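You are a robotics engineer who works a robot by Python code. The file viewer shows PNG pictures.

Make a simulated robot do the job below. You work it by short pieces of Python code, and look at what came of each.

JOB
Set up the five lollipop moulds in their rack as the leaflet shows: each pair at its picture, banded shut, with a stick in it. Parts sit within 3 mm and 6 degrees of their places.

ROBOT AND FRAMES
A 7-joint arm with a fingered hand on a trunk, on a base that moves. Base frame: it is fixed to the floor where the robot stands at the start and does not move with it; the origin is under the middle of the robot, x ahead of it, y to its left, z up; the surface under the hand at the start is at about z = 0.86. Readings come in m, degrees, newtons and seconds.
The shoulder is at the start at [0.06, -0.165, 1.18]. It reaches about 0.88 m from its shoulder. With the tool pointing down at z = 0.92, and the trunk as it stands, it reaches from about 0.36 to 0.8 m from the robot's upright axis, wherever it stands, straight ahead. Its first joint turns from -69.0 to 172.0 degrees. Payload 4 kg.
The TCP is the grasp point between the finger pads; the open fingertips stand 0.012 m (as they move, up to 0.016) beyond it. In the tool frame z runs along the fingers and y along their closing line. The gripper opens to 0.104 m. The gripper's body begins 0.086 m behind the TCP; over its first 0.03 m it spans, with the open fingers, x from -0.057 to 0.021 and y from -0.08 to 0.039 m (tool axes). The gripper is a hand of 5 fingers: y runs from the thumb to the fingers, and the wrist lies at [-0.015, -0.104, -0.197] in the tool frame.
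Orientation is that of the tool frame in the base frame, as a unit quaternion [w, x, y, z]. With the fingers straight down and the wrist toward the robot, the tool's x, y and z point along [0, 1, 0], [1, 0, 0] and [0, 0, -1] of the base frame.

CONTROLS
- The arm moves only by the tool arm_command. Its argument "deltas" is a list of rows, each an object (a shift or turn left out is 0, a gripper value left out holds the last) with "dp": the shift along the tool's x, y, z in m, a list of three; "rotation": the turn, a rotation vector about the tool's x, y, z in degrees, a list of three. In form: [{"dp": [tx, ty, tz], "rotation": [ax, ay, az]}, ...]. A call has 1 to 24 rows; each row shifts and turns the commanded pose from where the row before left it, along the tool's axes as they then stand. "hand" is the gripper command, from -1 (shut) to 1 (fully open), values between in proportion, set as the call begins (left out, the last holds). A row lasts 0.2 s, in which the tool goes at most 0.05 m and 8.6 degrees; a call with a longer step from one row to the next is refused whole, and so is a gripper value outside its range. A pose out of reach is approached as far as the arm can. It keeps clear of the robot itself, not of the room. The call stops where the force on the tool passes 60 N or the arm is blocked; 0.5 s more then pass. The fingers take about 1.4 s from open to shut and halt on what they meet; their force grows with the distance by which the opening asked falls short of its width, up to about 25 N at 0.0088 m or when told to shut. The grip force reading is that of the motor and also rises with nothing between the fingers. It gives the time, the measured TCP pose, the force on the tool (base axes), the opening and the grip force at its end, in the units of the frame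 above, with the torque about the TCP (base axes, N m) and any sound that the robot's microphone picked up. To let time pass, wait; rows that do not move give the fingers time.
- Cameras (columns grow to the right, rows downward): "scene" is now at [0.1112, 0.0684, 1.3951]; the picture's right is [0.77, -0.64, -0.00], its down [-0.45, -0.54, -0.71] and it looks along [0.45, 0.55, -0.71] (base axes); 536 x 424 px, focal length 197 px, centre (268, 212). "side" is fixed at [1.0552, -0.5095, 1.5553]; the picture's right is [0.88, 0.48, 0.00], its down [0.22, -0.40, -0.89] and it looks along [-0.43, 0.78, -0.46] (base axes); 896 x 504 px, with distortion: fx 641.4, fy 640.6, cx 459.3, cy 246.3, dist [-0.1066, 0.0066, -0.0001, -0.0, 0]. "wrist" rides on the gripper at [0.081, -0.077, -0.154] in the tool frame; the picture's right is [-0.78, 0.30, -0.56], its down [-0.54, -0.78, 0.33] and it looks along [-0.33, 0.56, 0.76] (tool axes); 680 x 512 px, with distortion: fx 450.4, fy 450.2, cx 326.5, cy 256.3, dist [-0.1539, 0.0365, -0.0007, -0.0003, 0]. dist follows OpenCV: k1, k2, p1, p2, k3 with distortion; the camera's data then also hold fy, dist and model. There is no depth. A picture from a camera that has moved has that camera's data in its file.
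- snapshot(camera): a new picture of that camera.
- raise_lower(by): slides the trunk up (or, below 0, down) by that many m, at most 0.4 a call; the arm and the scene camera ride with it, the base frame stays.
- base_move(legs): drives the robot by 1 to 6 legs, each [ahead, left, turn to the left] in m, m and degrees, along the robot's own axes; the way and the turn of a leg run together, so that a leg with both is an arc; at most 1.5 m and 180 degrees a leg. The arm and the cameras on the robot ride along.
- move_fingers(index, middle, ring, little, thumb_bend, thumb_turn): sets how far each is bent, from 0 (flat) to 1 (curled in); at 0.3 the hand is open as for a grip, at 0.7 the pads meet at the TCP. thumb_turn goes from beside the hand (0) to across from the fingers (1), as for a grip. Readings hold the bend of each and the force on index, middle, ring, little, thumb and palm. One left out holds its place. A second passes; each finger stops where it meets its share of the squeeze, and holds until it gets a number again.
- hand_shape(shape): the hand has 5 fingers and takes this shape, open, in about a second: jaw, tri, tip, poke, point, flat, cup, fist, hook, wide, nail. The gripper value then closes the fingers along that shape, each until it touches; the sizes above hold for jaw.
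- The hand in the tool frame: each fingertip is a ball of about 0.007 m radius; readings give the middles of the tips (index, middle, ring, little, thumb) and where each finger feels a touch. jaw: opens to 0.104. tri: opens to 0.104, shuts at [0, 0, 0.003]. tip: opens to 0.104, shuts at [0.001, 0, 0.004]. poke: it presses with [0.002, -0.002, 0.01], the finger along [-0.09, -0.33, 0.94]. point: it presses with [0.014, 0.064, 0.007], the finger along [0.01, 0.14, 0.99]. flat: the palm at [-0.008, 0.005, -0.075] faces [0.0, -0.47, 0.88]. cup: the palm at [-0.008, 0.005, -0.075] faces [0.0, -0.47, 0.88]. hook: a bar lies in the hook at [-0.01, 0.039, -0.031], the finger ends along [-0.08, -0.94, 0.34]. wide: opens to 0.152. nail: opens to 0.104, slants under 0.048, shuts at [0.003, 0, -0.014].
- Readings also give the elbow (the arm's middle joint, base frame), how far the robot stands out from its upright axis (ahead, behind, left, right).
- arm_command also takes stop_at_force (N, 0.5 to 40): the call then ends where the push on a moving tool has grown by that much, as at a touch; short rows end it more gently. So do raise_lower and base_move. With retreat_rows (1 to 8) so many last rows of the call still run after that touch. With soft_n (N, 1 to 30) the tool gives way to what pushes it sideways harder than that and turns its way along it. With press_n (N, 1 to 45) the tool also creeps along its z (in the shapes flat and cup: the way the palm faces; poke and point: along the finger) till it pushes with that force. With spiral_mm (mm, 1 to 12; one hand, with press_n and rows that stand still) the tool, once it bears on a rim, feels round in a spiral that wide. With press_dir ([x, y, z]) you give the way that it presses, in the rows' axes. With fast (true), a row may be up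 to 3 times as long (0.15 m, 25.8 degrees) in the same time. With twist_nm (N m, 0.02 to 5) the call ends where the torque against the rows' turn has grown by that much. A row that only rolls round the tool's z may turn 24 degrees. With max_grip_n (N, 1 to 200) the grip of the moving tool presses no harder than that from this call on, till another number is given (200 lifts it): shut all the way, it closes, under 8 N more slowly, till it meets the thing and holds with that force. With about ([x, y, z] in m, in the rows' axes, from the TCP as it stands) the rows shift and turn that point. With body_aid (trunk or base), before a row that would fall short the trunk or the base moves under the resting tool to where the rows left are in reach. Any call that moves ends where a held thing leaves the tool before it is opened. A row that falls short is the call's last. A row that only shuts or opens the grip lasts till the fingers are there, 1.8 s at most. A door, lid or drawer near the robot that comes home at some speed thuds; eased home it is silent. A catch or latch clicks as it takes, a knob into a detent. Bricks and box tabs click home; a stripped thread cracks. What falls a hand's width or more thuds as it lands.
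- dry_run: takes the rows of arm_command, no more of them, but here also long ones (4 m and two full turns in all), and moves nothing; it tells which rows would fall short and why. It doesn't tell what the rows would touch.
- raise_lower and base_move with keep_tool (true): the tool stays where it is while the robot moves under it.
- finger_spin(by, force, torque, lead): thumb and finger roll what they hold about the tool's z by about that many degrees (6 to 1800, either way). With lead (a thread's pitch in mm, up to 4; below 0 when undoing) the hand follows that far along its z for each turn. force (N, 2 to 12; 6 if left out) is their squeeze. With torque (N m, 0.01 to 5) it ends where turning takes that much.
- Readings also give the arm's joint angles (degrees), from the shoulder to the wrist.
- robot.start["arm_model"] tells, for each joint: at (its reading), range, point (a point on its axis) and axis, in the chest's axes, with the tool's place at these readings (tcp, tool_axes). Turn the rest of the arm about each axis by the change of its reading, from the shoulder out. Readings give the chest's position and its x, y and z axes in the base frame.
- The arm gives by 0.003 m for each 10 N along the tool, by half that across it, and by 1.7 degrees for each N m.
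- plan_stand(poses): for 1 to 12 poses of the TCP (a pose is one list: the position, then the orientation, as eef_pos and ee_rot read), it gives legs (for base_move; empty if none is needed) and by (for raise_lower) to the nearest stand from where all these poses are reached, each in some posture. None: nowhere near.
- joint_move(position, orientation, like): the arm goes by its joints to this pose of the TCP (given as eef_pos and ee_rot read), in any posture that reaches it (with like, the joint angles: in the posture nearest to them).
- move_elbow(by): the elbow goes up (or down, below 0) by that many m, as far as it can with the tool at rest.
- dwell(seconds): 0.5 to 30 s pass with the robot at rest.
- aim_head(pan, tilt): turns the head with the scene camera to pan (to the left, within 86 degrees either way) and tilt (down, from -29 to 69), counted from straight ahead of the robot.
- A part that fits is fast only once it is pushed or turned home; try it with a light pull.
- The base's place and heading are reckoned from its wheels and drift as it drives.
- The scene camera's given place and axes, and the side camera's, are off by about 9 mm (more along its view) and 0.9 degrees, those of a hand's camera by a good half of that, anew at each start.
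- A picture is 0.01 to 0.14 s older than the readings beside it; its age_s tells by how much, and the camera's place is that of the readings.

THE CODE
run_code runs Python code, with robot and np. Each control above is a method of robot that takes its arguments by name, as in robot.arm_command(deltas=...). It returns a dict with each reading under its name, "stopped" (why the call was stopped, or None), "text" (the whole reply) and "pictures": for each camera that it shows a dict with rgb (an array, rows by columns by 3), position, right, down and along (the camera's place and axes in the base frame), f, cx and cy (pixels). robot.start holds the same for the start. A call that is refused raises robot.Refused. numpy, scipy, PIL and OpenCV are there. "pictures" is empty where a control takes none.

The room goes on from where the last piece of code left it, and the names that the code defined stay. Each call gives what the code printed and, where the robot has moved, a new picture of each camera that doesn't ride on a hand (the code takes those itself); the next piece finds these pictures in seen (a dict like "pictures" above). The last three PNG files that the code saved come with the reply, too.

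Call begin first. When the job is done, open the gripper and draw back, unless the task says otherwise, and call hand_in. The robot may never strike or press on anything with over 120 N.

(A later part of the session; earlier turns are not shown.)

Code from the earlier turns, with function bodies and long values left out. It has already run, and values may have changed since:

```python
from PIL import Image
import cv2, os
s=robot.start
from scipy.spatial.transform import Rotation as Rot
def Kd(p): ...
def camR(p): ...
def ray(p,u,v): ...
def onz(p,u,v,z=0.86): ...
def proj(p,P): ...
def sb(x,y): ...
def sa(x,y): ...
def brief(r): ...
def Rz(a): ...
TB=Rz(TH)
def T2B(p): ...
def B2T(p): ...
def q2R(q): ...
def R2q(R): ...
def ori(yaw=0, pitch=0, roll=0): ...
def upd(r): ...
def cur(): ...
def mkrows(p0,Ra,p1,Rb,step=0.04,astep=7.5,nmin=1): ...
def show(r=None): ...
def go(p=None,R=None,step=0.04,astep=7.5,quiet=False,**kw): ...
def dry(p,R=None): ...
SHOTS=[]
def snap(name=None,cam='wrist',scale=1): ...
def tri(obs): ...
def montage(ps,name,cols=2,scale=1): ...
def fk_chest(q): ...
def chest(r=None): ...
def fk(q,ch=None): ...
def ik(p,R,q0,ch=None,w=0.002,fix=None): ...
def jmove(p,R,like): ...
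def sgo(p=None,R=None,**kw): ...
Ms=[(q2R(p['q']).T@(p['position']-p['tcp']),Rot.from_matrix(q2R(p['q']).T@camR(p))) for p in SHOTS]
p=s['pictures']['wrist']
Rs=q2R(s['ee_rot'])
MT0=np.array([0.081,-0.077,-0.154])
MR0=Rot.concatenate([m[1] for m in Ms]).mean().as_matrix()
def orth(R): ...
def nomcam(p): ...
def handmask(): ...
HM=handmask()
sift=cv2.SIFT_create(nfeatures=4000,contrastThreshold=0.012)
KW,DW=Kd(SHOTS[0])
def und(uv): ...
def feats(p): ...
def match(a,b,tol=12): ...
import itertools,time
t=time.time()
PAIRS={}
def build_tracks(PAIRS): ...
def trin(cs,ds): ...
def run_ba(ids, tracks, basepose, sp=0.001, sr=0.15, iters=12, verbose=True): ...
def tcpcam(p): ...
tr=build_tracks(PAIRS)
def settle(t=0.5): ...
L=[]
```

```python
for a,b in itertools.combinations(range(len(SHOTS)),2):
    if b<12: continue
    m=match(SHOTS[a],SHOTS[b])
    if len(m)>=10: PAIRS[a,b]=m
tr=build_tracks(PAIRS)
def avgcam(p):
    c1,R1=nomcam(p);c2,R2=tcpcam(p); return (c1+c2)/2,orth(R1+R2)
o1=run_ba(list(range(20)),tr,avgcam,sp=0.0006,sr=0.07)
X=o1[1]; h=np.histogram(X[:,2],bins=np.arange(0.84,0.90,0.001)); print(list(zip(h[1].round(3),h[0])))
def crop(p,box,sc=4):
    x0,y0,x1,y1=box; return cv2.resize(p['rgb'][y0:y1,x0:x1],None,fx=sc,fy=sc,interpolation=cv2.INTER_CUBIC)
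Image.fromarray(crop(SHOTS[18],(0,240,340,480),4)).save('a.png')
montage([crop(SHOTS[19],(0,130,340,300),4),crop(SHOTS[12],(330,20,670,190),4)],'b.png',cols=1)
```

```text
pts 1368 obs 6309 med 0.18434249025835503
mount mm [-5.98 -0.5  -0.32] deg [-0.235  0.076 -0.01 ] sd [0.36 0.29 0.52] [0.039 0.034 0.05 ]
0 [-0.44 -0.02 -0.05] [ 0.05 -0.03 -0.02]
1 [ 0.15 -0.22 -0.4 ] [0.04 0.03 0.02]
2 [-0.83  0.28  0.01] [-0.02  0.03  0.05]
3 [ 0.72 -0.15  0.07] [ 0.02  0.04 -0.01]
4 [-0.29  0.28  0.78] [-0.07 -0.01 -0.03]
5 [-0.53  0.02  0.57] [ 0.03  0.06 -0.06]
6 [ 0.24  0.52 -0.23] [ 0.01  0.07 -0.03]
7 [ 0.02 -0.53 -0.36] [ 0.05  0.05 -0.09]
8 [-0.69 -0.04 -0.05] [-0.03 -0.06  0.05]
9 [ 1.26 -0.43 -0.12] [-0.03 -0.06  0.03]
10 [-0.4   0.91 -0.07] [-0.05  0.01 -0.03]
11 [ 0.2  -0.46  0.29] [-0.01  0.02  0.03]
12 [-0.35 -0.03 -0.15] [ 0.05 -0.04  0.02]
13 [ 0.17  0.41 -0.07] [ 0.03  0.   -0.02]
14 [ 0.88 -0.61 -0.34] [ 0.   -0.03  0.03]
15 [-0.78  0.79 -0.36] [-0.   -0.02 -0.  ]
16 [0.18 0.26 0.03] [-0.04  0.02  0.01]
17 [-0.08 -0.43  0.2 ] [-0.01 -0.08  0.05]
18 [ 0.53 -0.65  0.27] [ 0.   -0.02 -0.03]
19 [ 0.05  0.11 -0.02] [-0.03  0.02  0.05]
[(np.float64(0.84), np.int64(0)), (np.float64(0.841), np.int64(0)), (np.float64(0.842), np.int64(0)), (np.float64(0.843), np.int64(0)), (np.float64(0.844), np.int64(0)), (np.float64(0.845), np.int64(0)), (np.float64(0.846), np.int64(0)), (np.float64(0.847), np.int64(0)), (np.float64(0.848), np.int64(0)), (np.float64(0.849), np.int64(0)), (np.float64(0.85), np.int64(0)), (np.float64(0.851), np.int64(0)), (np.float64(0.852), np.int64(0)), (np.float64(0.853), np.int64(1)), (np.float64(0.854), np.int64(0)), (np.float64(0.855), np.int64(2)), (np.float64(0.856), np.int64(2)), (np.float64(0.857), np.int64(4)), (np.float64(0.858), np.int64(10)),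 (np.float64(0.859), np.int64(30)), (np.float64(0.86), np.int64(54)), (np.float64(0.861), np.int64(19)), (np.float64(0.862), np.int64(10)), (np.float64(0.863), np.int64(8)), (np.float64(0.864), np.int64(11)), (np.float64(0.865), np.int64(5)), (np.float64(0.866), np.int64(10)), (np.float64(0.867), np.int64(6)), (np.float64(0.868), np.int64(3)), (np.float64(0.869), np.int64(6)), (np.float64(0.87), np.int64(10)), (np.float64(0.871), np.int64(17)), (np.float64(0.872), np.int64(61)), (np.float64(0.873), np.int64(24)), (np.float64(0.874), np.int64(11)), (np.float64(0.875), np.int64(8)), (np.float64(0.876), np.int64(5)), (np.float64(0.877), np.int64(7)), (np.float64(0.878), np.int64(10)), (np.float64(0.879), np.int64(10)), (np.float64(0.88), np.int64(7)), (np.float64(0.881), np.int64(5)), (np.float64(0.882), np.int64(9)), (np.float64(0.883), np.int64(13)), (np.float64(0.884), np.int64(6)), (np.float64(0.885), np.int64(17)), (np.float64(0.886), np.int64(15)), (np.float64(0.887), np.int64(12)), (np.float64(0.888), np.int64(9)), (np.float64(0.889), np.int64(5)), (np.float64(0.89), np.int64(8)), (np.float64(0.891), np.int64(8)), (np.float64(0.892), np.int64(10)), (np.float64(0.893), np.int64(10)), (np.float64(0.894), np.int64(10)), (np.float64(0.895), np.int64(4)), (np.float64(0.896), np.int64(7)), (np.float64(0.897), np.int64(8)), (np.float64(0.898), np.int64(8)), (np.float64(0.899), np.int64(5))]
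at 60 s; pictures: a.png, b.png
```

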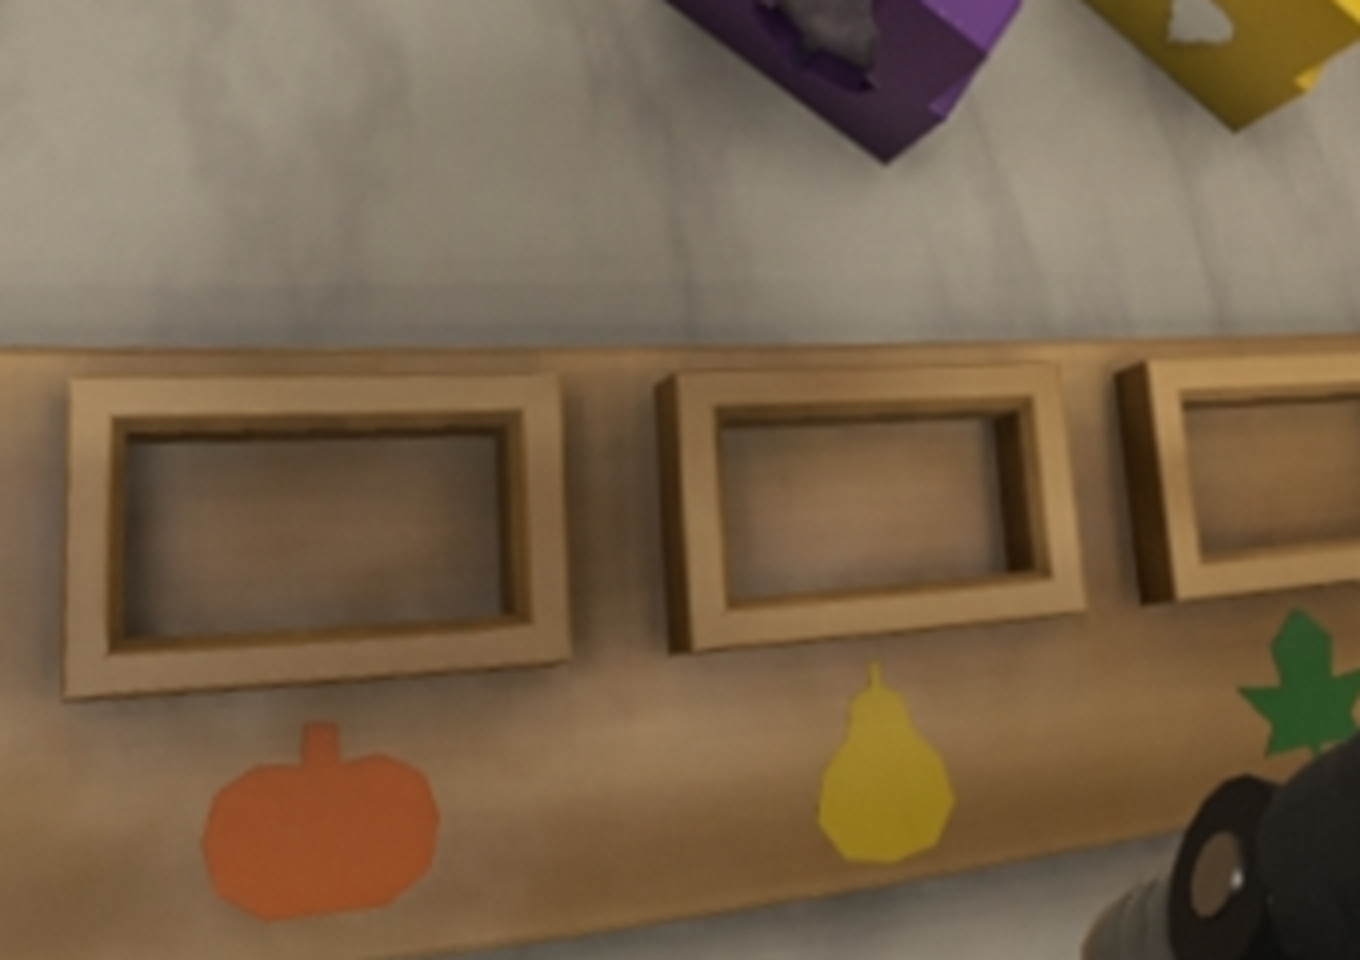

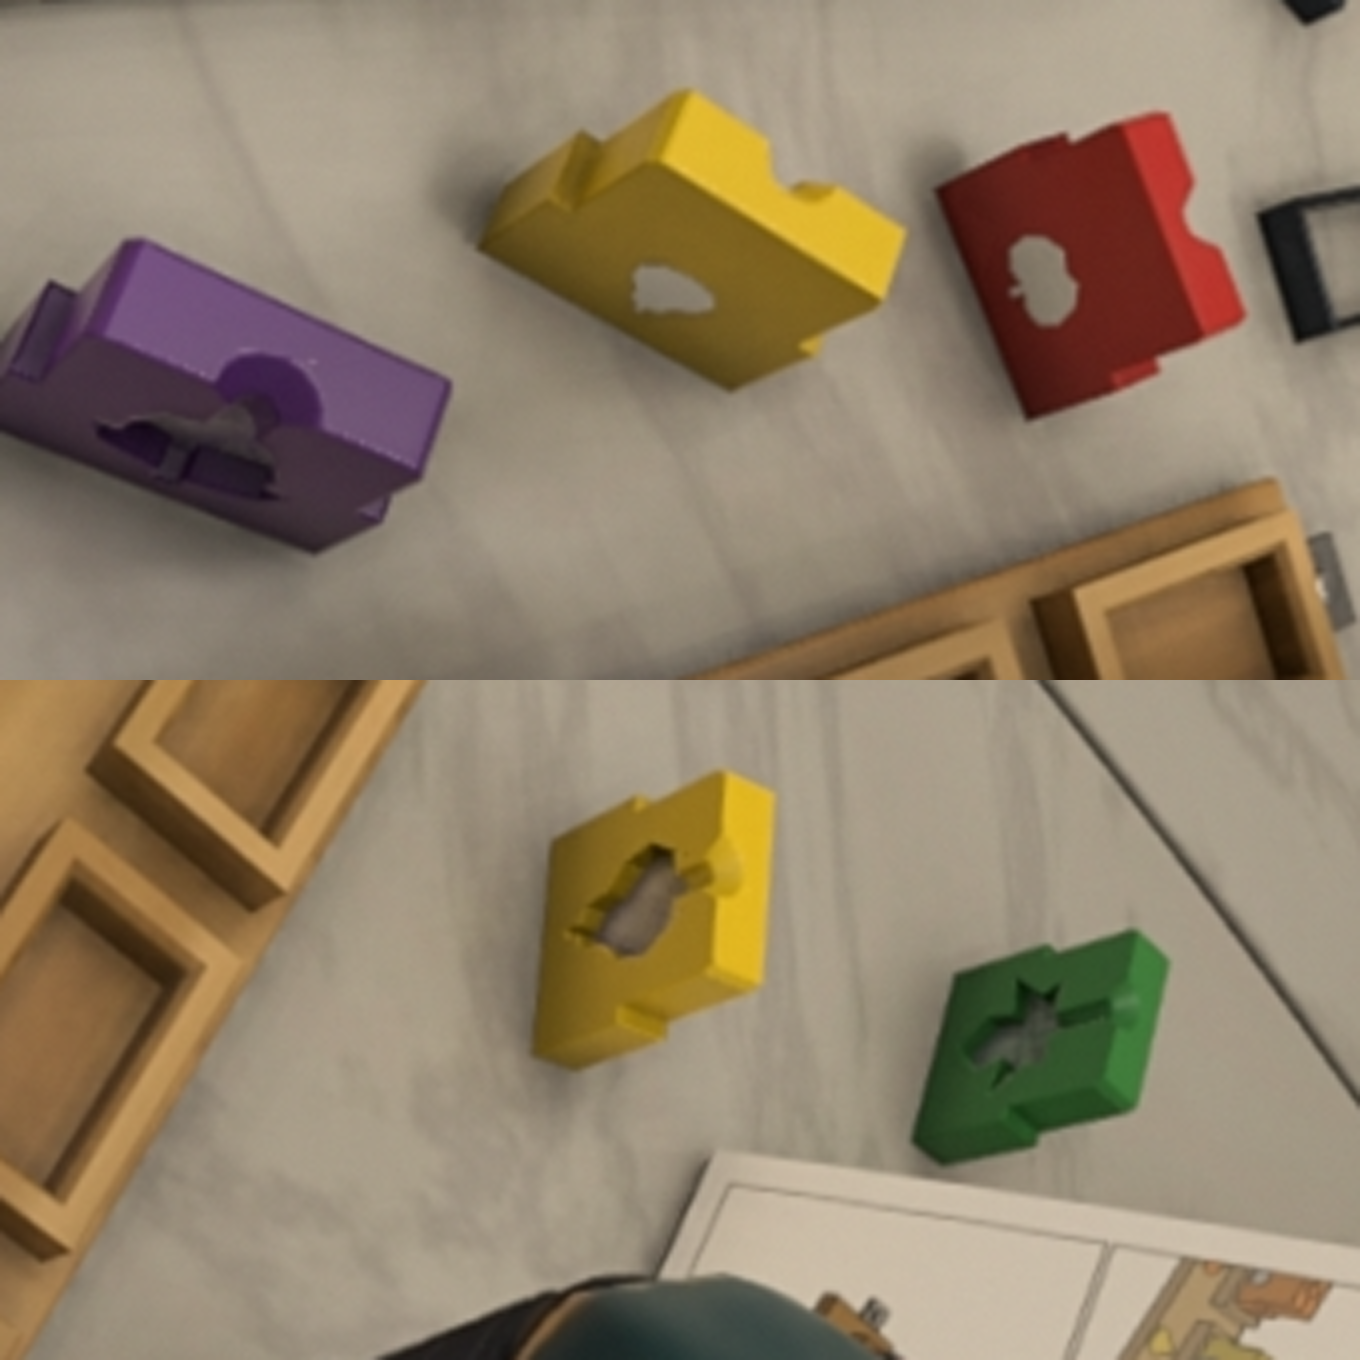

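```python
xm=o1[0][:6]; MC=xm[:3].copy(); MRc=Rot.from_rotvec(xm[3:]).as_matrix()
MT=MT0+MR0@MC; MR=MR0@MRc; print(MT)
for i,(c,R) in enumerate(zip(*o1[2])): SHOTS[i]['C']=c; SHOTS[i]['R']=R
def setpose(p):
    c,R=avgcam(p); p['C']=c+R@MC; p['R']=R@MRc; p['C0']=p['C'].copy(); p['R0']=p['R'].copy(); return p
def pj(p,P):
    Q=(np.atleast_2d(P)-p['C'])@p['R']; x=Q[:,0]/Q[:,2];y=Q[:,1]/Q[:,2];r2=np.minimum(x*x+y*y,1.5)
    k1,k2,p1,p2,_=DW; f=1+k1*r2+k2*r2*r2
    return np.c_[KW[0,0]*(x*f+2*p1*x*y+p2*(r2+2*x*x))+KW[0,2],KW[1,1]*(y*f+p1*(r2+2*y*y)+2*p2*x*y)+KW[1,2]]
def rayT(p,u,v):
    d=p['R']@np.r_[und([u,v])[0],1]; return p['C'],d/np.linalg.norm(d)
def onzT(p,u,v,z):
    o,d=rayT(p,u,v); return o+d*(z-o[2])/d[2]
def triT(obs):
    X=trin(*zip(*[rayT(*o) for o in obs])); return X,[(pj(p,X)[0]-[u,v]).round(1) for p,u,v in obs]
def c4(x0,y0,x,y,sc=4): return x0+(x+0.5)/sc-0.5,y0+(y+0.5)/sc-0.5
p=SHOTS[18]
for z in (0.884,0.888):
  for n,(x,y) in dict(oBL=(68,380),oBR=(557,374),oFR=(571,657),oFL=(62,697),iBL=(110,417),iBR=(523,409),iFR=(531,621),iFL=(106,654),oBL2=(678,372),oFL2=(693,650)).items(): print(z,n,onzT(p,*c4(0,240,x,y),z))
print(onzT(p,*c4(0,240,668,654),0.8725),onzT(p,*c4(0,240,654,384),0.8725))
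p=SHOTS[19]
for n,(x,y) in dict(y1=(478,247),y2=(731,392),r1=(935,189),r2=(1029,421),p2=(316,554)).items(): print(n,onzT(p,*c4(0,130,x,y),0.8603))
for z in (0.91,0.915,0.92):
  for n,(x,y) in dict(yt1=(657,163),yt2=(882,303),yt3=(906,232),yt4=(692,89)).items(): print(z,n,onzT(p,*c4(0,130,x,y),z))
```

```text
[ 0.086  -0.0786 -0.1511]
0.884 oBL [0.4997 0.4708 0.884 ]
0.884 oBR [0.5012 0.3996 0.884 ]
0.884 oFR [0.4566 0.3985 0.884 ]
0.884 oFL [0.4551 0.4698 0.884 ]
0.884 iBL [0.4943 0.4649 0.884 ]
0.884 iBR [0.4956 0.405  0.884 ]
0.884 iFR [0.4624 0.4045 0.884 ]
0.884 iFL [0.4607 0.4643 0.884 ]
0.884 oBL2 [0.5015 0.3797 0.884 ]
0.884 oFL2 [0.4563 0.3792 0.884 ]
0.888 oBL [0.4989 0.4707 0.888 ]
0.888 oBR [0.5004 0.4004 0.888 ]
0.888 oFR [0.4564 0.3994 0.888 ]
0.888 oFL [0.4549 0.4698 0.888 ]
0.888 iBL [0.4937 0.4649 0.888 ]
0.888 iBR [0.4949 0.4058 0.888 ]
0.888 iFR [0.4622 0.4053 0.888 ]
0.888 iFL [0.4605 0.4643 0.888 ]
0.888 oBL2 [0.5008 0.3808 0.888 ]
0.888 oFL2 [0.4561 0.3804 0.888 ]
[0.4564 0.3801 0.8725] [0.5017 0.3807 0.8725]
y1 [0.5927 0.2887 0.8603]
y2 [0.559  0.2469 0.8603]
r1 [0.5931 0.1841 0.8603]
r2 [0.5401 0.1766 0.8603]
p2 [0.5472 0.3304 0.8603]
0.91 yt1 [0.5909 0.2807 0.91  ]
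0.91 yt2 [0.563  0.2453 0.91  ]
0.91 yt3 [0.5745 0.2359 0.91  ]
0.91 yt4 [0.6025 0.2707 0.91  ]
0.915 yt1 [0.5896 0.2839 0.915 ]
0.915 yt2 [0.5622 0.2492 0.915 ]
0.915 yt3 [0.5735 0.24   0.915 ]
0.915 yt4 [0.6009 0.2741 0.915 ]
0.92 yt1 [0.5882 0.2871 0.92  ]
0.92 yt2 [0.5614 0.2531 0.92  ]
0.92 yt3 [0.5725 0.2442 0.92  ]
0.92 yt4 [0.5993 0.2775 0.92  ]
at 60 s; pictures: none, as the robot has not moved
```

```python
from scipy.ndimage import map_coordinates
class Mesh:
    def __init__(s,faces,edges=None):
        s.F=faces
        E={}
        for fi,f in enumerate(faces):
            for a,b in zip(f,f[1:]+f[:1]): E.setdefault((min(a,b),max(a,b)),[]).append(fi)
        s.E=np.array(list(E.keys()) if edges is None else edges)
        s.tri=np.array([(f[0],f[i],f[i+1]) for f in faces for i in range(1,len(f)-1)])
def occluded(C,P,TR,eps=0.0006):
    # P n x3, TR m x3x3
    if len(TR)==0 or len(P)==0: return np.zeros(len(P),bool)
    D=P-C;L=np.linalg.norm(D,axis=1);D=D/L[:,None]
    e1=TR[:,1]-TR[:,0];e2=TR[:,2]-TR[:,0];sv=C-TR[:,0];qv=np.cross(sv,e1)
    det=D@np.cross(e2,e1).T; det=np.where(np.abs(det)<1e-14,1e-14,det)
    u=(D@np.cross(e2,sv).T)/det; v=(D@qv.T)/det; t=(e2*qv).sum(1)[None]/det
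    return ((u>1e-4)&(v>1e-4)&(u+v<1+1e-9)&(t>0)&(t<L[:,None]-eps)).any(1)
def ring(a,b,z,cx=0,cy=0): return [(cx-a,cy-b,z),(cx+a,cy-b,z),(cx+a,cy+b,z),(cx-a,cy+b,z)]
def band_faces(i,j): return [[i+k,i+(k+1)%4,j+(k+1)%4,j+k] for k in range(4)]
def pose6(x): return np.array(x[:3]),Rot.from_euler('ZYX',x[3:6],degrees=True).as_matrix()
# half: x width, y thickness (inner face +y), z up
def half_local(d):
    Wb,Wt,T,Hs,H,c=d
    top=[(-Wt+c,-T+c,H),(Wt-c,-T+c,H),(Wt-c,T,H),(-Wt+c,T,H)]
    return np.array(ring(Wb,T,0)+ring(Wb,T,Hs)+ring(Wt,T,Hs)+ring(Wt,T,H-c)+top)
HF=band_faces(0,4)+[[4,8,11,7],[9,5,6,10]]+band_faces(8,12)+band_faces(12,16)+[[16,17,18,19],[3,2,1,0]]
HE=[(0,1),(1,2),(2,3),(3,0),(0,4),(1,5),(2,6),(3,7),(5,6),(4,7),(8,12),(9,13),(10,14),(11,15),(16,17),(17,18),(18,19),(19,16),(8,11),(9,10),(4,8),(7,11),(5,9),(6,10)]
HALF=Mesh(HF,HE)
HD=np.array([0.027,0.022,0.0075,0.029,0.057,0.001])
def half_v(x,d=None):
    t,R=pose6(x); return half_local(HD if d is None else d)@R.T+t
# rack: origin at middle pocket centre floor; x across (u), y along (v)
def rack_local(d):
    pitch,oa,ob,ca,cb,ia,ib,h,hc,x0,x1,L,th=d
    V=[]
    for k in range(5):
        cy=(2-k)*pitch
        V+=ring(oa,ob,0,0,cy)+ring(oa,ob,h,0,cy)+ring(ca,cb,h,0,cy)+ring(ia,ib,h-hc,0,cy)+ring(ia,ib,0,0,cy)
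    V+=ring((x1-x0)/2,L,-th,(x0+x1)/2)+ring((x1-x0)/2,L,0,(x0+x1)/2)
    return np.array(V)
RF=[];RE=[]
for k in range(5):
    o=20*k
    for j in range(4): RF+=band_faces(o+4*j,o+4*j+4)
    for j in range(5): RE+=[(o+4*j+i,o+4*j+(i+1)%4) for i in range(4)]
RF+=band_faces(100,104)+[[104,105,106,107]]; RE+=[(104+i,104+(i+1)%4) for i in range(4)]+[(100+i,100+(i+1)%4) for i in range(4)]
RACK=Mesh(RF,RE)
RD=np.array([0.09,0.022,0.035,0.0166,0.0295,0.0150,0.0278,0.014,0.003,-0.062,0.032,0.23,0.012])
RX=np.array([0.479,0.345,0.8725,1.2,0,0])
def rack_v(x,d=None):
    t,R=pose6(x); return rack_local(RD if d is None else d)@R.T+t
def imgf(p):
    if 'f32' not in p: p['f32']=cv2.GaussianBlur(np.sqrt(p['rgb'].astype(np.float32)/255)*255,(0,0),0.5)
    return p['f32']
def samples(p,mesh,V,occ=None,spacing=4,edges=None,margin=2.5):
    E=mesh.E if edges is None else np.array(edges)
    if (((V-p['C'])@p['R'])[:,2]<0.02).all(): return np.zeros((0,2),int),np.zeros(0)
    uv=pj(p,V);ei=[];al=[]
    for a,b in E:
        l=np.linalg.norm(uv[a]-uv[b])
        if l<2*margin+1 or l>2000: continue
        n=max(1,int((l-2*margin)/spacing)); t=(margin+(np.arange(n)+0.5)/n*(l-2*margin))/l
        ei+=[(a,b)]*n; al+=list(t)
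    ei=np.array(ei,int).reshape(-1,2);al=np.array(al)
    P=V[ei[:,0]]*(1-al[:,None])+V[ei[:,1]]*al[:,None]
    if len(P)==0: return ei,al
    Q=(P-p['C'])@p['R']; q=pj(p,P)
    ok=(Q[:,2]>0.03)&((Q[:,:2]**2).sum(1)<1.4*Q[:,2]**2)&(q[:,0]>6)&(q[:,0]<673)&(q[:,1]>6)&(q[:,1]<505)
    m=p.get('mask',HM); ok[ok]=m[q[ok,1].round().astype(int),q[ok,0].round().astype(int)]>0
    TR=V[mesh.tri] if occ is None else np.concatenate([V[mesh.tri],occ])
    ok[ok]=~occluded(p['C'],P[ok],TR)
    return ei[ok],al[ok]
def measure(p,V,ei,al,rad,thr=2.5):
    P=V[ei[:,0]]*(1-al[:,None])+V[ei[:,1]]*al[:,None]; d=V[ei[:,1]]-V[ei[:,0]]
    q=pj(p,P); t=pj(p,P+d*1e-3)-q; t/=np.linalg.norm(t,axis=1)[:,None]; n=np.c_[-t[:,1],t[:,0]]
    ss=np.arange(-rad-1,rad+1.01,0.25); im=imgf(p); prof=0
    for k in (-1.5,0,1.5):
        pts=q[:,None]+ss[None,:,None]*n[:,None]+k*t[:,None]
        prof=prof+cv2.remap(im,pts[...,0].astype(np.float32),pts[...,1].astype(np.float32),cv2.INTER_CUBIC,borderMode=cv2.BORDER_REPLICATE)/3
    g=np.linalg.norm(prof[:,4:]-prof[:,:-4],axis=2); sg=ss[2:-2]
    pk=np.zeros_like(g,bool); pk[:,1:-1]=(g[:,1:-1]>=g[:,:-2])&(g[:,1:-1]>g[:,2:])
    sc=np.where(pk,np.minimum(g,25)*np.exp(-0.5*(sg/(rad*0.7))**2),0); j=np.clip(sc.argmax(1),1,g.shape[1]-2); i=np.arange(len(j))
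    a,b,c=g[i,j-1],g[i,j],g[i,j+1]; off=sg[j]+0.25*np.clip(0.5*(a-c)/np.minimum(a-2*b+c,-1e-6),-1,1)
    ok=(sc.max(1)>0)&(b>thr)
    return ok,q+off[:,None]*n,n,np.minimum(b/12,1)
def edgefit(vfun,mesh,x0,sig,shots,rads=(8,5,3,2,1.5),occ=None,edges=None,camfun=None,verbose=True,prior=None):
    # vfun(x)->V ; sig: prior sd (0=fixed); camfun(x,p)-> shot with pose
    x=np.array(x0,float);sig=np.array(sig,float);fr=np.where(sig>0)[0]; xp=x.copy() if prior is None else np.array(prior,float)
    cf=camfun or (lambda x,p:p)
    for rad in rads:
        V=vfun(x);D=[];ntot=0
        for p in shots:
            imgf(p); pp=cf(x,p)
            ei,al=samples(pp,mesh,V,occ,edges=edges); ntot+=len(al)
            if len(al)==0: continue
            ok,m,n,w=measure(pp,V,ei,al,rad); D.append((p,ei[ok],al[ok],m[ok],n[ok],w[ok]))
        def data(z):
            y=x.copy();y[fr]=xp[fr]+z*sig[fr];V=vfun(y)
            return np.concatenate([((pj(cf(y,p),V[ei[:,0]]*(1-al[:,None])+V[ei[:,1]]*al[:,None])-m)*n).sum(1) for p,ei,al,m,n,w in D if len(al)])
        W=np.concatenate([d[5] for d in D]); z=(x[fr]-xp[fr])/sig[fr]
        for it in range(3):
            r=data(z);J=np.stack([(data(z+1e-3*np.eye(len(z))[k])-r)/1e-3 for k in range(len(z))],1)
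            dz=np.zeros(len(z))
            for k in range(5):
                rr=r+J@dz; c=max(0.4,rad*0.3); w=W/(1+(rr/c)**2)/0.8**2
                A=(J*w[:,None]).T@J+np.eye(len(z)); dz=-np.linalg.solve(A,(J*w[:,None]).T@r+z)
            z=z+dz
        x[fr]=xp[fr]+z*sig[fr]
    r=data(z); sd=np.zeros(len(x)); sd[fr]=np.sqrt(np.diag(np.linalg.inv(A)))*sig[fr]
    info=dict(n=len(r),ntot=ntot,med=float(np.median(np.abs(r))),inl=float((np.abs(r)<0.8).sum()/max(ntot,1)),sd=sd)
    if verbose: print('fit n',len(r),'/',ntot,'med %.2f inl %.2f'%(info['med'],info['inl']))
    return x,info
def overlay(p,items,box=None,sc=3,pad=25,size=None):
    if box is None:
        q=np.concatenate([pj(p,V) for m,V in items[:1]]); c=(q.min(0)+q.max(0))/2; h=size or (q.max(0)-q.min(0)).max()/2+pad
        box=[int(c[0]-h),int(c[1]-h),int(c[0]-h)+int(2*h),int(c[1]-h)+int(2*h)]
    x0,y0,x1,y1=box
    M=np.array([[sc,0,(0.5-x0)*sc-0.5],[0,sc,(0.5-y0)*sc-0.5]],float)
    im=cv2.warpAffine(p['rgb'],M,(int((x1-x0)*sc),int((y1-y0)*sc)),flags=cv2.INTER_CUBIC)
    occ=np.concatenate([V[m.tri] for m,V in items]) if items else None
    for m,V in items:
        pm=dict(p);pm['mask']=np.ones((512,680),np.uint8)
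        ei,al=samples(pm,m,V,occ,spacing=2.5,margin=0)
        if len(al)==0: continue
        q=pj(p,V[ei[:,0]]*(1-al[:,None])+V[ei[:,1]]*al[:,None])@M[:,:2].T+M[:,2]
        for a in q: cv2.circle(im,(int(a[0]*8),int(a[1]*8)),8,(0,255,255),-1,cv2.LINE_AA,3)
    return im
rs=[SHOTS[i] for i in (3,4,6,7,8,9,10,11,12,13,14,15,16,17,18,19)]
t=time.time()
x,info=edgefit(lambda x:rack_v(x[:6],x[6:]),RACK,np.r_[RX,RD],[.003,.003,.001,1,0.2,0.2]+[0.001]*9+[0.005,0.005,0.005,0.001],rs,rads=(4,3,2,1.5,1.2,1.2))
print(x,info['sd'],time.time()-t)
RX=x[:6];RD=x[6:]
Image.fromarray(overlay(SHOTS[9],[(RACK,rack_v(RX))],box=(0,100,360,512),sc=3)).save('a.png')
Image.fromarray(overlay(SHOTS[18],[(RACK,rack_v(RX))],box=(0,280,400,512),sc=3.5)).save('b.png')
```

```text
fit n 18085 / 18375 med 0.16 inl 0.92
[ 0.4795  0.3449  0.8724  0.8567 -0.2759 -0.0109  0.09    0.0226  0.0355  0.0166  0.0295  0.0147  0.0276  0.0136  0.0028 -0.0644  0.0294  0.229   0.0017] [0.     0.     0.     0.0036 0.0446 0.0096 0.     0.     0.     0.     0.     0.     0.     0.     0.     0.     0.     0.0001 0.0002] 2.222111940383911
at 60 s; pictures: a.png, b.png
```

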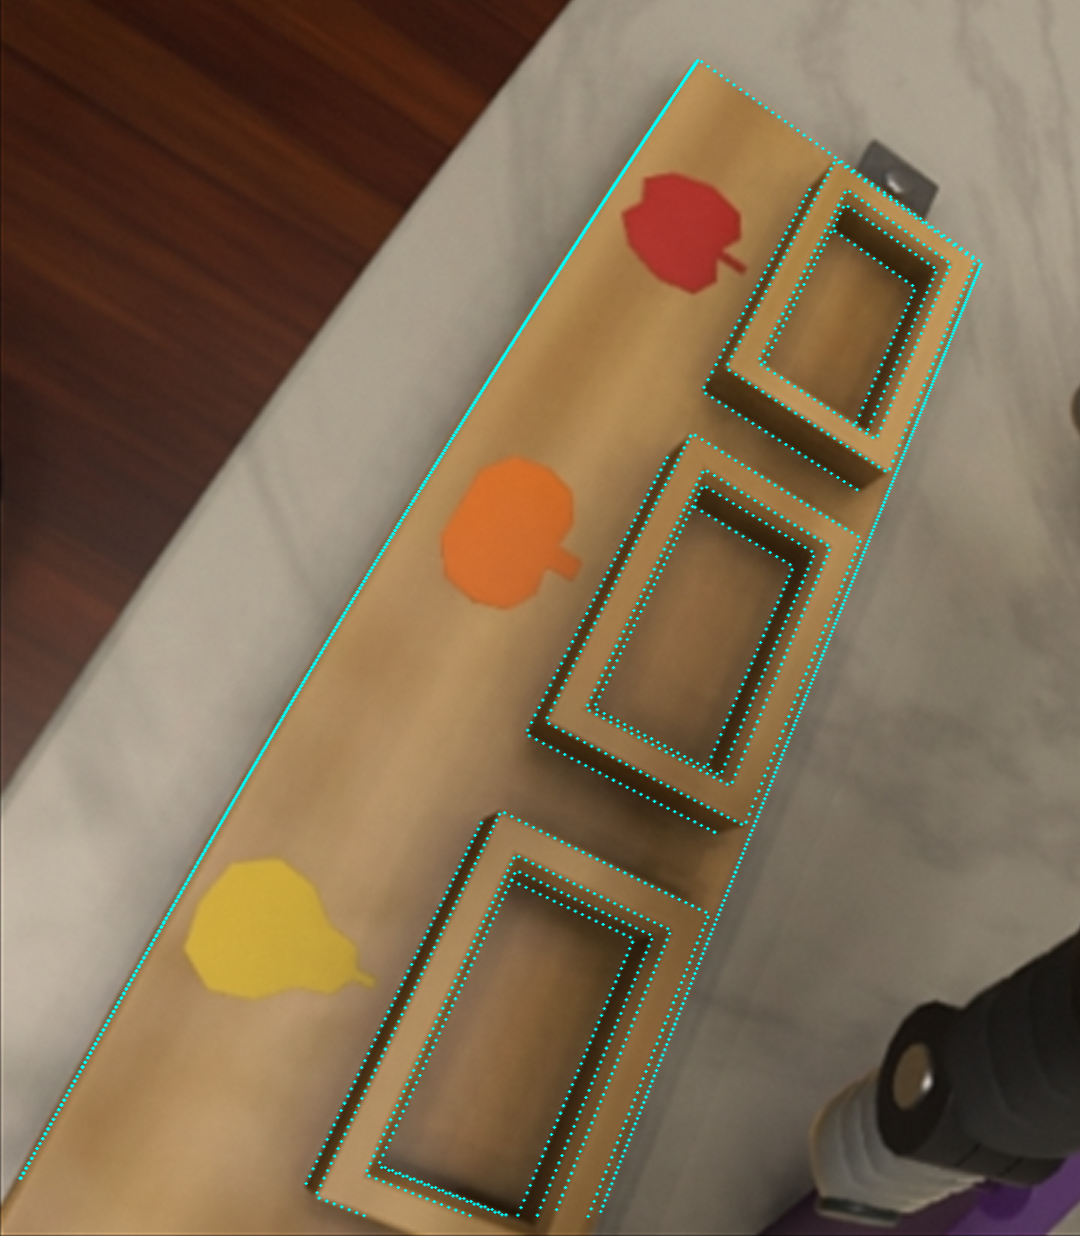

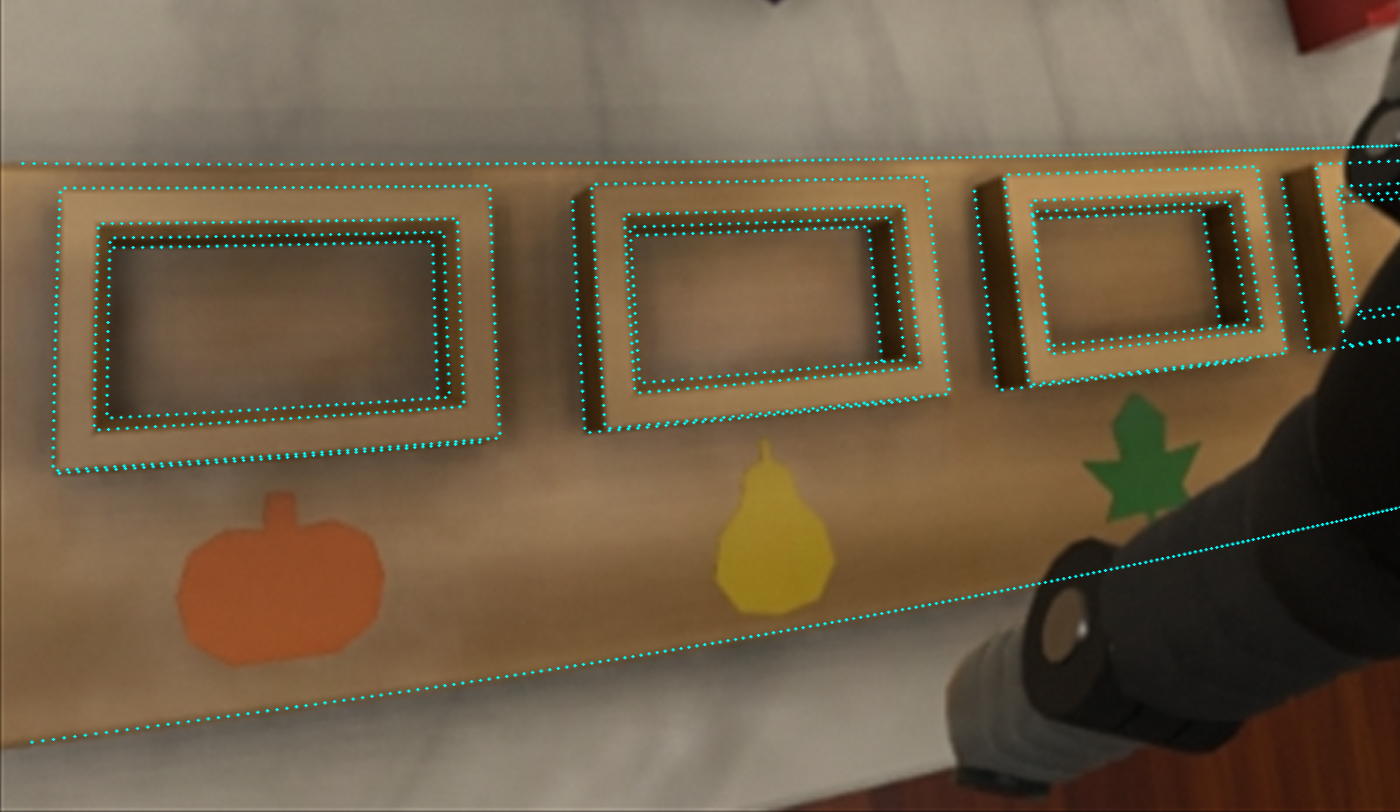

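```python
RX[4:]=0; RD[-1]=0.012
RACK=Mesh(RF,RE[:-4])
x,info=edgefit(lambda x:rack_v(x[:6],x[6:]),RACK,np.r_[RX,RD],[.003,.003,.001,1,0,0]+[0.001]*9+[0.005,0.005,0.005,0],rs,rads=(2,1.5,1.2,1.2))
print((x*1000).round(2)); RX=x[:6];RD=x[6:]
ZT=0.8603
def half_from_edge(a,b,inner,T=0.007):
    # a,b bottom corners of a face seen, a left, b right as seen from outside; inner: the face is the inner one
    a=np.array(a[:2]);b=np.array(b[:2]);d=(b-a)/np.linalg.norm(b-a); n=np.array([d[1],-d[0]]) # outward normal
    c=(a+b)/2-n*T; ni=n if inner else -n
    return np.array([c[0],c[1],ZT,np.degrees(np.arctan2(ni[1],ni[0]))-90,0,0])
H={}
H['yel1']=half_from_edge([0.5927,0.2887],[0.559,0.2469],False)
H['red1']=half_from_edge([0.5931,0.1841],[0.5401,0.1766],False)
p=SHOTS[12]
H['yel2']=half_from_edge(onzT(p,*c4(330,20,552,841-680),ZT),onzT(p,*c4(330,20,532,1055-680),ZT),True)
H['grn1']=half_from_edge(onzT(p,*c4(330,20,954,973-680),ZT),onzT(p,*c4(330,20,912,1140-680),ZT),True)
p=SHOTS[19]
b=onzT(p,*c4(0,130,316,554),ZT);a=onzT(p,*c4(0,130,0,428),ZT); a=b+(a-b)/np.linalg.norm(a-b)*0.054
H['pur1']=half_from_edge(a,b,True)
HD=np.array([0.027,0.022,0.007,0.029,0.057,0.001])
ims=[]
for k in H:
    x,info=edgefit(lambda x:half_v(x[:6],x[6:]),HALF,np.r_[H[k],HD],[.003,.003,0,5,0,0,.001,.001,.001,.002,.002,0],SHOTS[:20],rads=(6,4,3,2,1.5,1.5))
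    print(k,x[:4],(x[6:]*1000).round(2)); H[k]=x[:6]
    for i in (12,17,19 if k in('yel1','red1','pur1') else 14):
        ims.append(cv2.resize(overlay(SHOTS[i],[(HALF,half_v(x[:6],x[6:]))],sc=3,pad=10),(300,300)))
montage(ims,'a.png',cols=3)
```

```text
fit n 16729 / 16998 med 0.16 inl 0.92
[479.43 344.86 872.39 859.21   0.     0.    89.98  22.59  35.53  16.67  29.54  14.74  27.65  13.59   2.82 -64.48  29.44 228.94  12.  ]
fit n 719 / 742 med 0.29 inl 0.83
yel1 [   0.5813    0.2636    0.8603 -128.5212] [26.78 22.48  7.31 28.84 56.23  1.  ]
fit n 186 / 192 med 0.18 inl 0.93
red1 [   0.5677    0.174     0.8603 -172.135 ] [26.74 22.57  6.96 28.87 56.88  1.  ]
fit n 569 / 582 med 0.17 inl 0.92
yel2 [   0.5731    0.5478    0.8603 -245.0372] [26.73 22.69  6.99 29.43 57.41  1.  ]
fit n 343 / 351 med 0.18 inl 0.94
grn1 [   0.6919    0.6143    0.8603 -259.635 ] [26.49 22.49  7.19 28.86 57.56  1.  ]
fit n 944 / 950 med 0.17 inl 0.88
pur1 [ 0.5687  0.3484  0.8603 54.638 ] [26.82 22.58  7.35 29.44 58.    1.  ]
at 60 s; pictures: a.png
```

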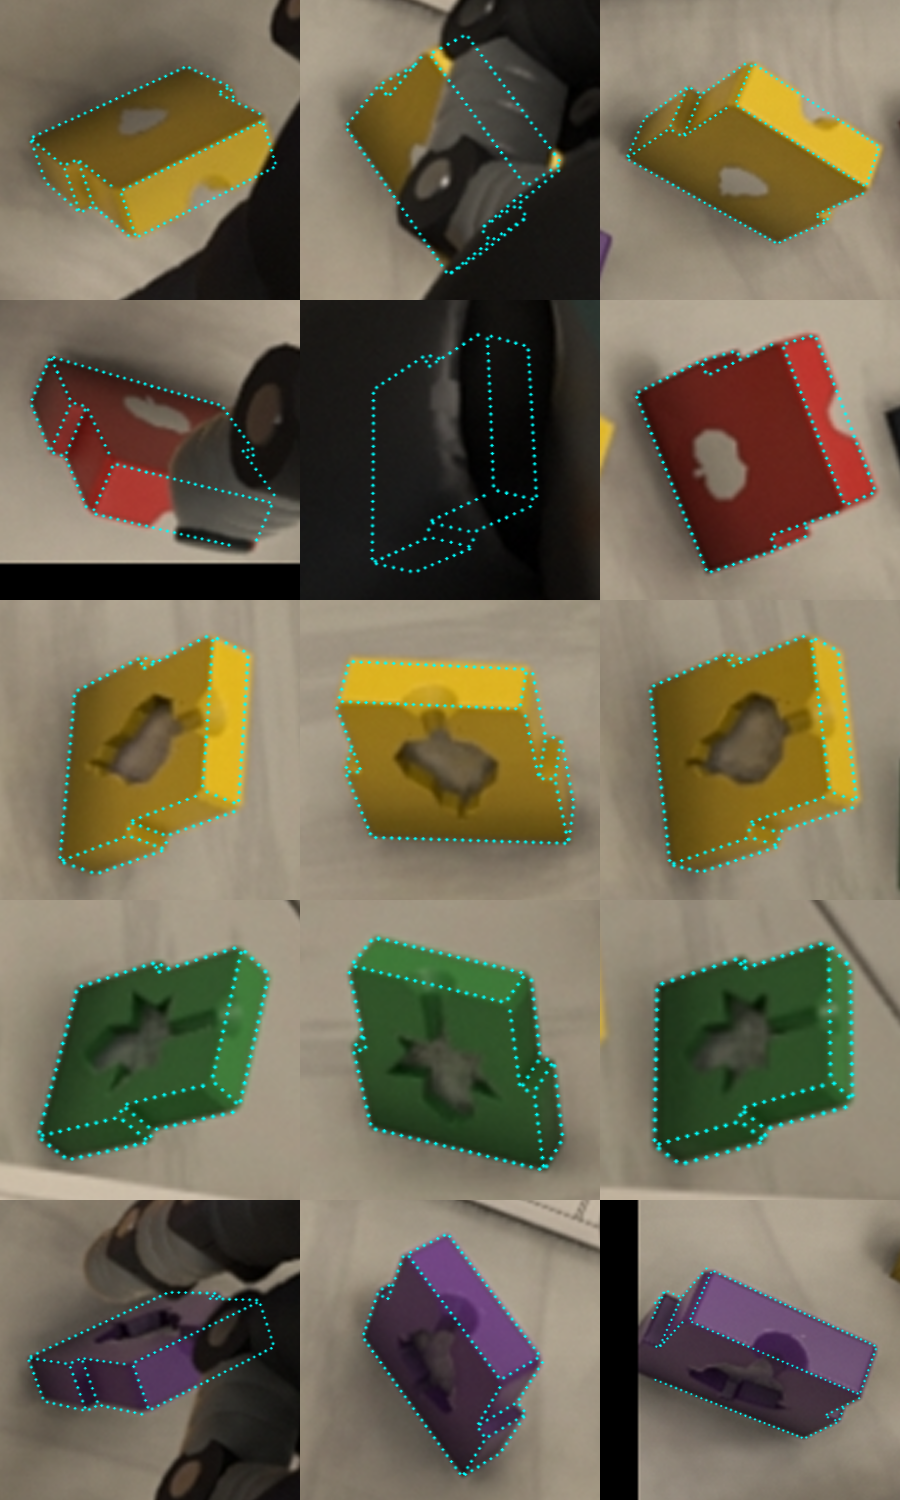

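```python
def half_local(d):
    Wb,Wt,T,Hs,H,c=d
    return np.array(ring(Wb,T,0)+ring(Wb,T,Hs)+ring(Wt,T,Hs)+ring(Wt,T,H-c)+ring(Wt-c,T,H))
HD=np.array([0.0268,0.0226,0.007,0.029,0.058,0.0012])
for k in H:
    x,info=edgefit(lambda x:half_v(x[:6],x[6:]),HALF,np.r_[H[k],HD],[.003,.003,0,5,0,0,.001,.001,.001,.002,.002,0.001],SHOTS[:20],rads=(2,1.5,1.5))
    print(k,x[:4],(x[6:]*1000).round(2)); H[k]=x[:6]
def shot(name=None,scale=1,wait=0.5):
    if wait: settle(wait)
    return setpose(snap(name,scale=scale))
L=[]
for pp,R in [([0.48,0.0,1.05],ori(0)),([0.62,0.0,1.05],ori(0)),([0.66,-0.04,1.05],ori(0,pitch=-15))]:
    try:
        r=sgo(pp,R); L.append(shot())
    except RuntimeError as e: print(e)
montage(L,'w.png',cols=2)
p=robot.snapshot(camera='scene')['pictures']['scene']; Image.fromarray((255*(p['rgb']/255)**0.5).astype(np.uint8)).resize((1608,1272),Image.LANCZOS).save('a.png'); psc=p
```

```text
fit n 704 / 735 med 0.16 inl 0.91
yel1 [   0.5811    0.2638    0.8603 -128.4263] [26.82 22.75  6.94 29.14 57.46  1.19]
fit n 186 / 193 med 0.09 inl 0.93
red1 [   0.5677    0.174     0.8603 -172.2186] [26.77 22.66  6.82 29.13 57.46  1.08]
fit n 563 / 576 med 0.13 inl 0.94
yel2 [   0.5729    0.5477    0.8603 -245.1215] [26.79 22.79  6.76 29.61 57.31  1.29]
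fit n 340 / 347 med 0.11 inl 0.94
grn1 [   0.6917    0.6142    0.8603 -259.8801] [26.67 22.7   6.89 29.09 57.38  1.22]
fit n 930 / 935 med 0.15 inl 0.93
pur1 [ 0.5683  0.3486  0.8603 54.6452] [26.82 22.76  6.88 29.7  57.93  1.28]
t 64.5 stop None p [ 0.4814 -0.001   1.0505] ypr [ 0.1 -0.3  0.1] F [-0.5  0.1 -0.6] open 0.0977 gf 0.1 ff [0.1, 0.1, 0.0, 0.1, 0.1, 0.0] J [117.8, 92.2, -105.8, 108.0, 82.1, -65.8, 17.0]
shot 20
t 66.4 stop None p [0.6201 0.0002 1.0499] ypr [-0.   0.2  0.1] F [ 0.1 -0.3  1.1] open 0.0977 gf 0.0 ff [0.0, 0.0, 0.0, 0.0, 0.0, 0.1] J [113.5, 67.9, -111.6, 79.6, 91.0, -55.7, 12.0]
shot 21
t 68.1 stop None p [ 0.6611 -0.0405  1.0511] ypr [  0.4 -15.1  -0.3] F [-1.9 -0.2  0.3] open 0.0977 gf 0.1 ff [0.0, 0.1, 0.0, 0.1, 0.1, 0.0] J [107.5, 70.7, -108.8, 75.7, 90.8, -37.3, 6.0]
shot 22
at 69 s; pictures: scene, side, w.png, a.png
```

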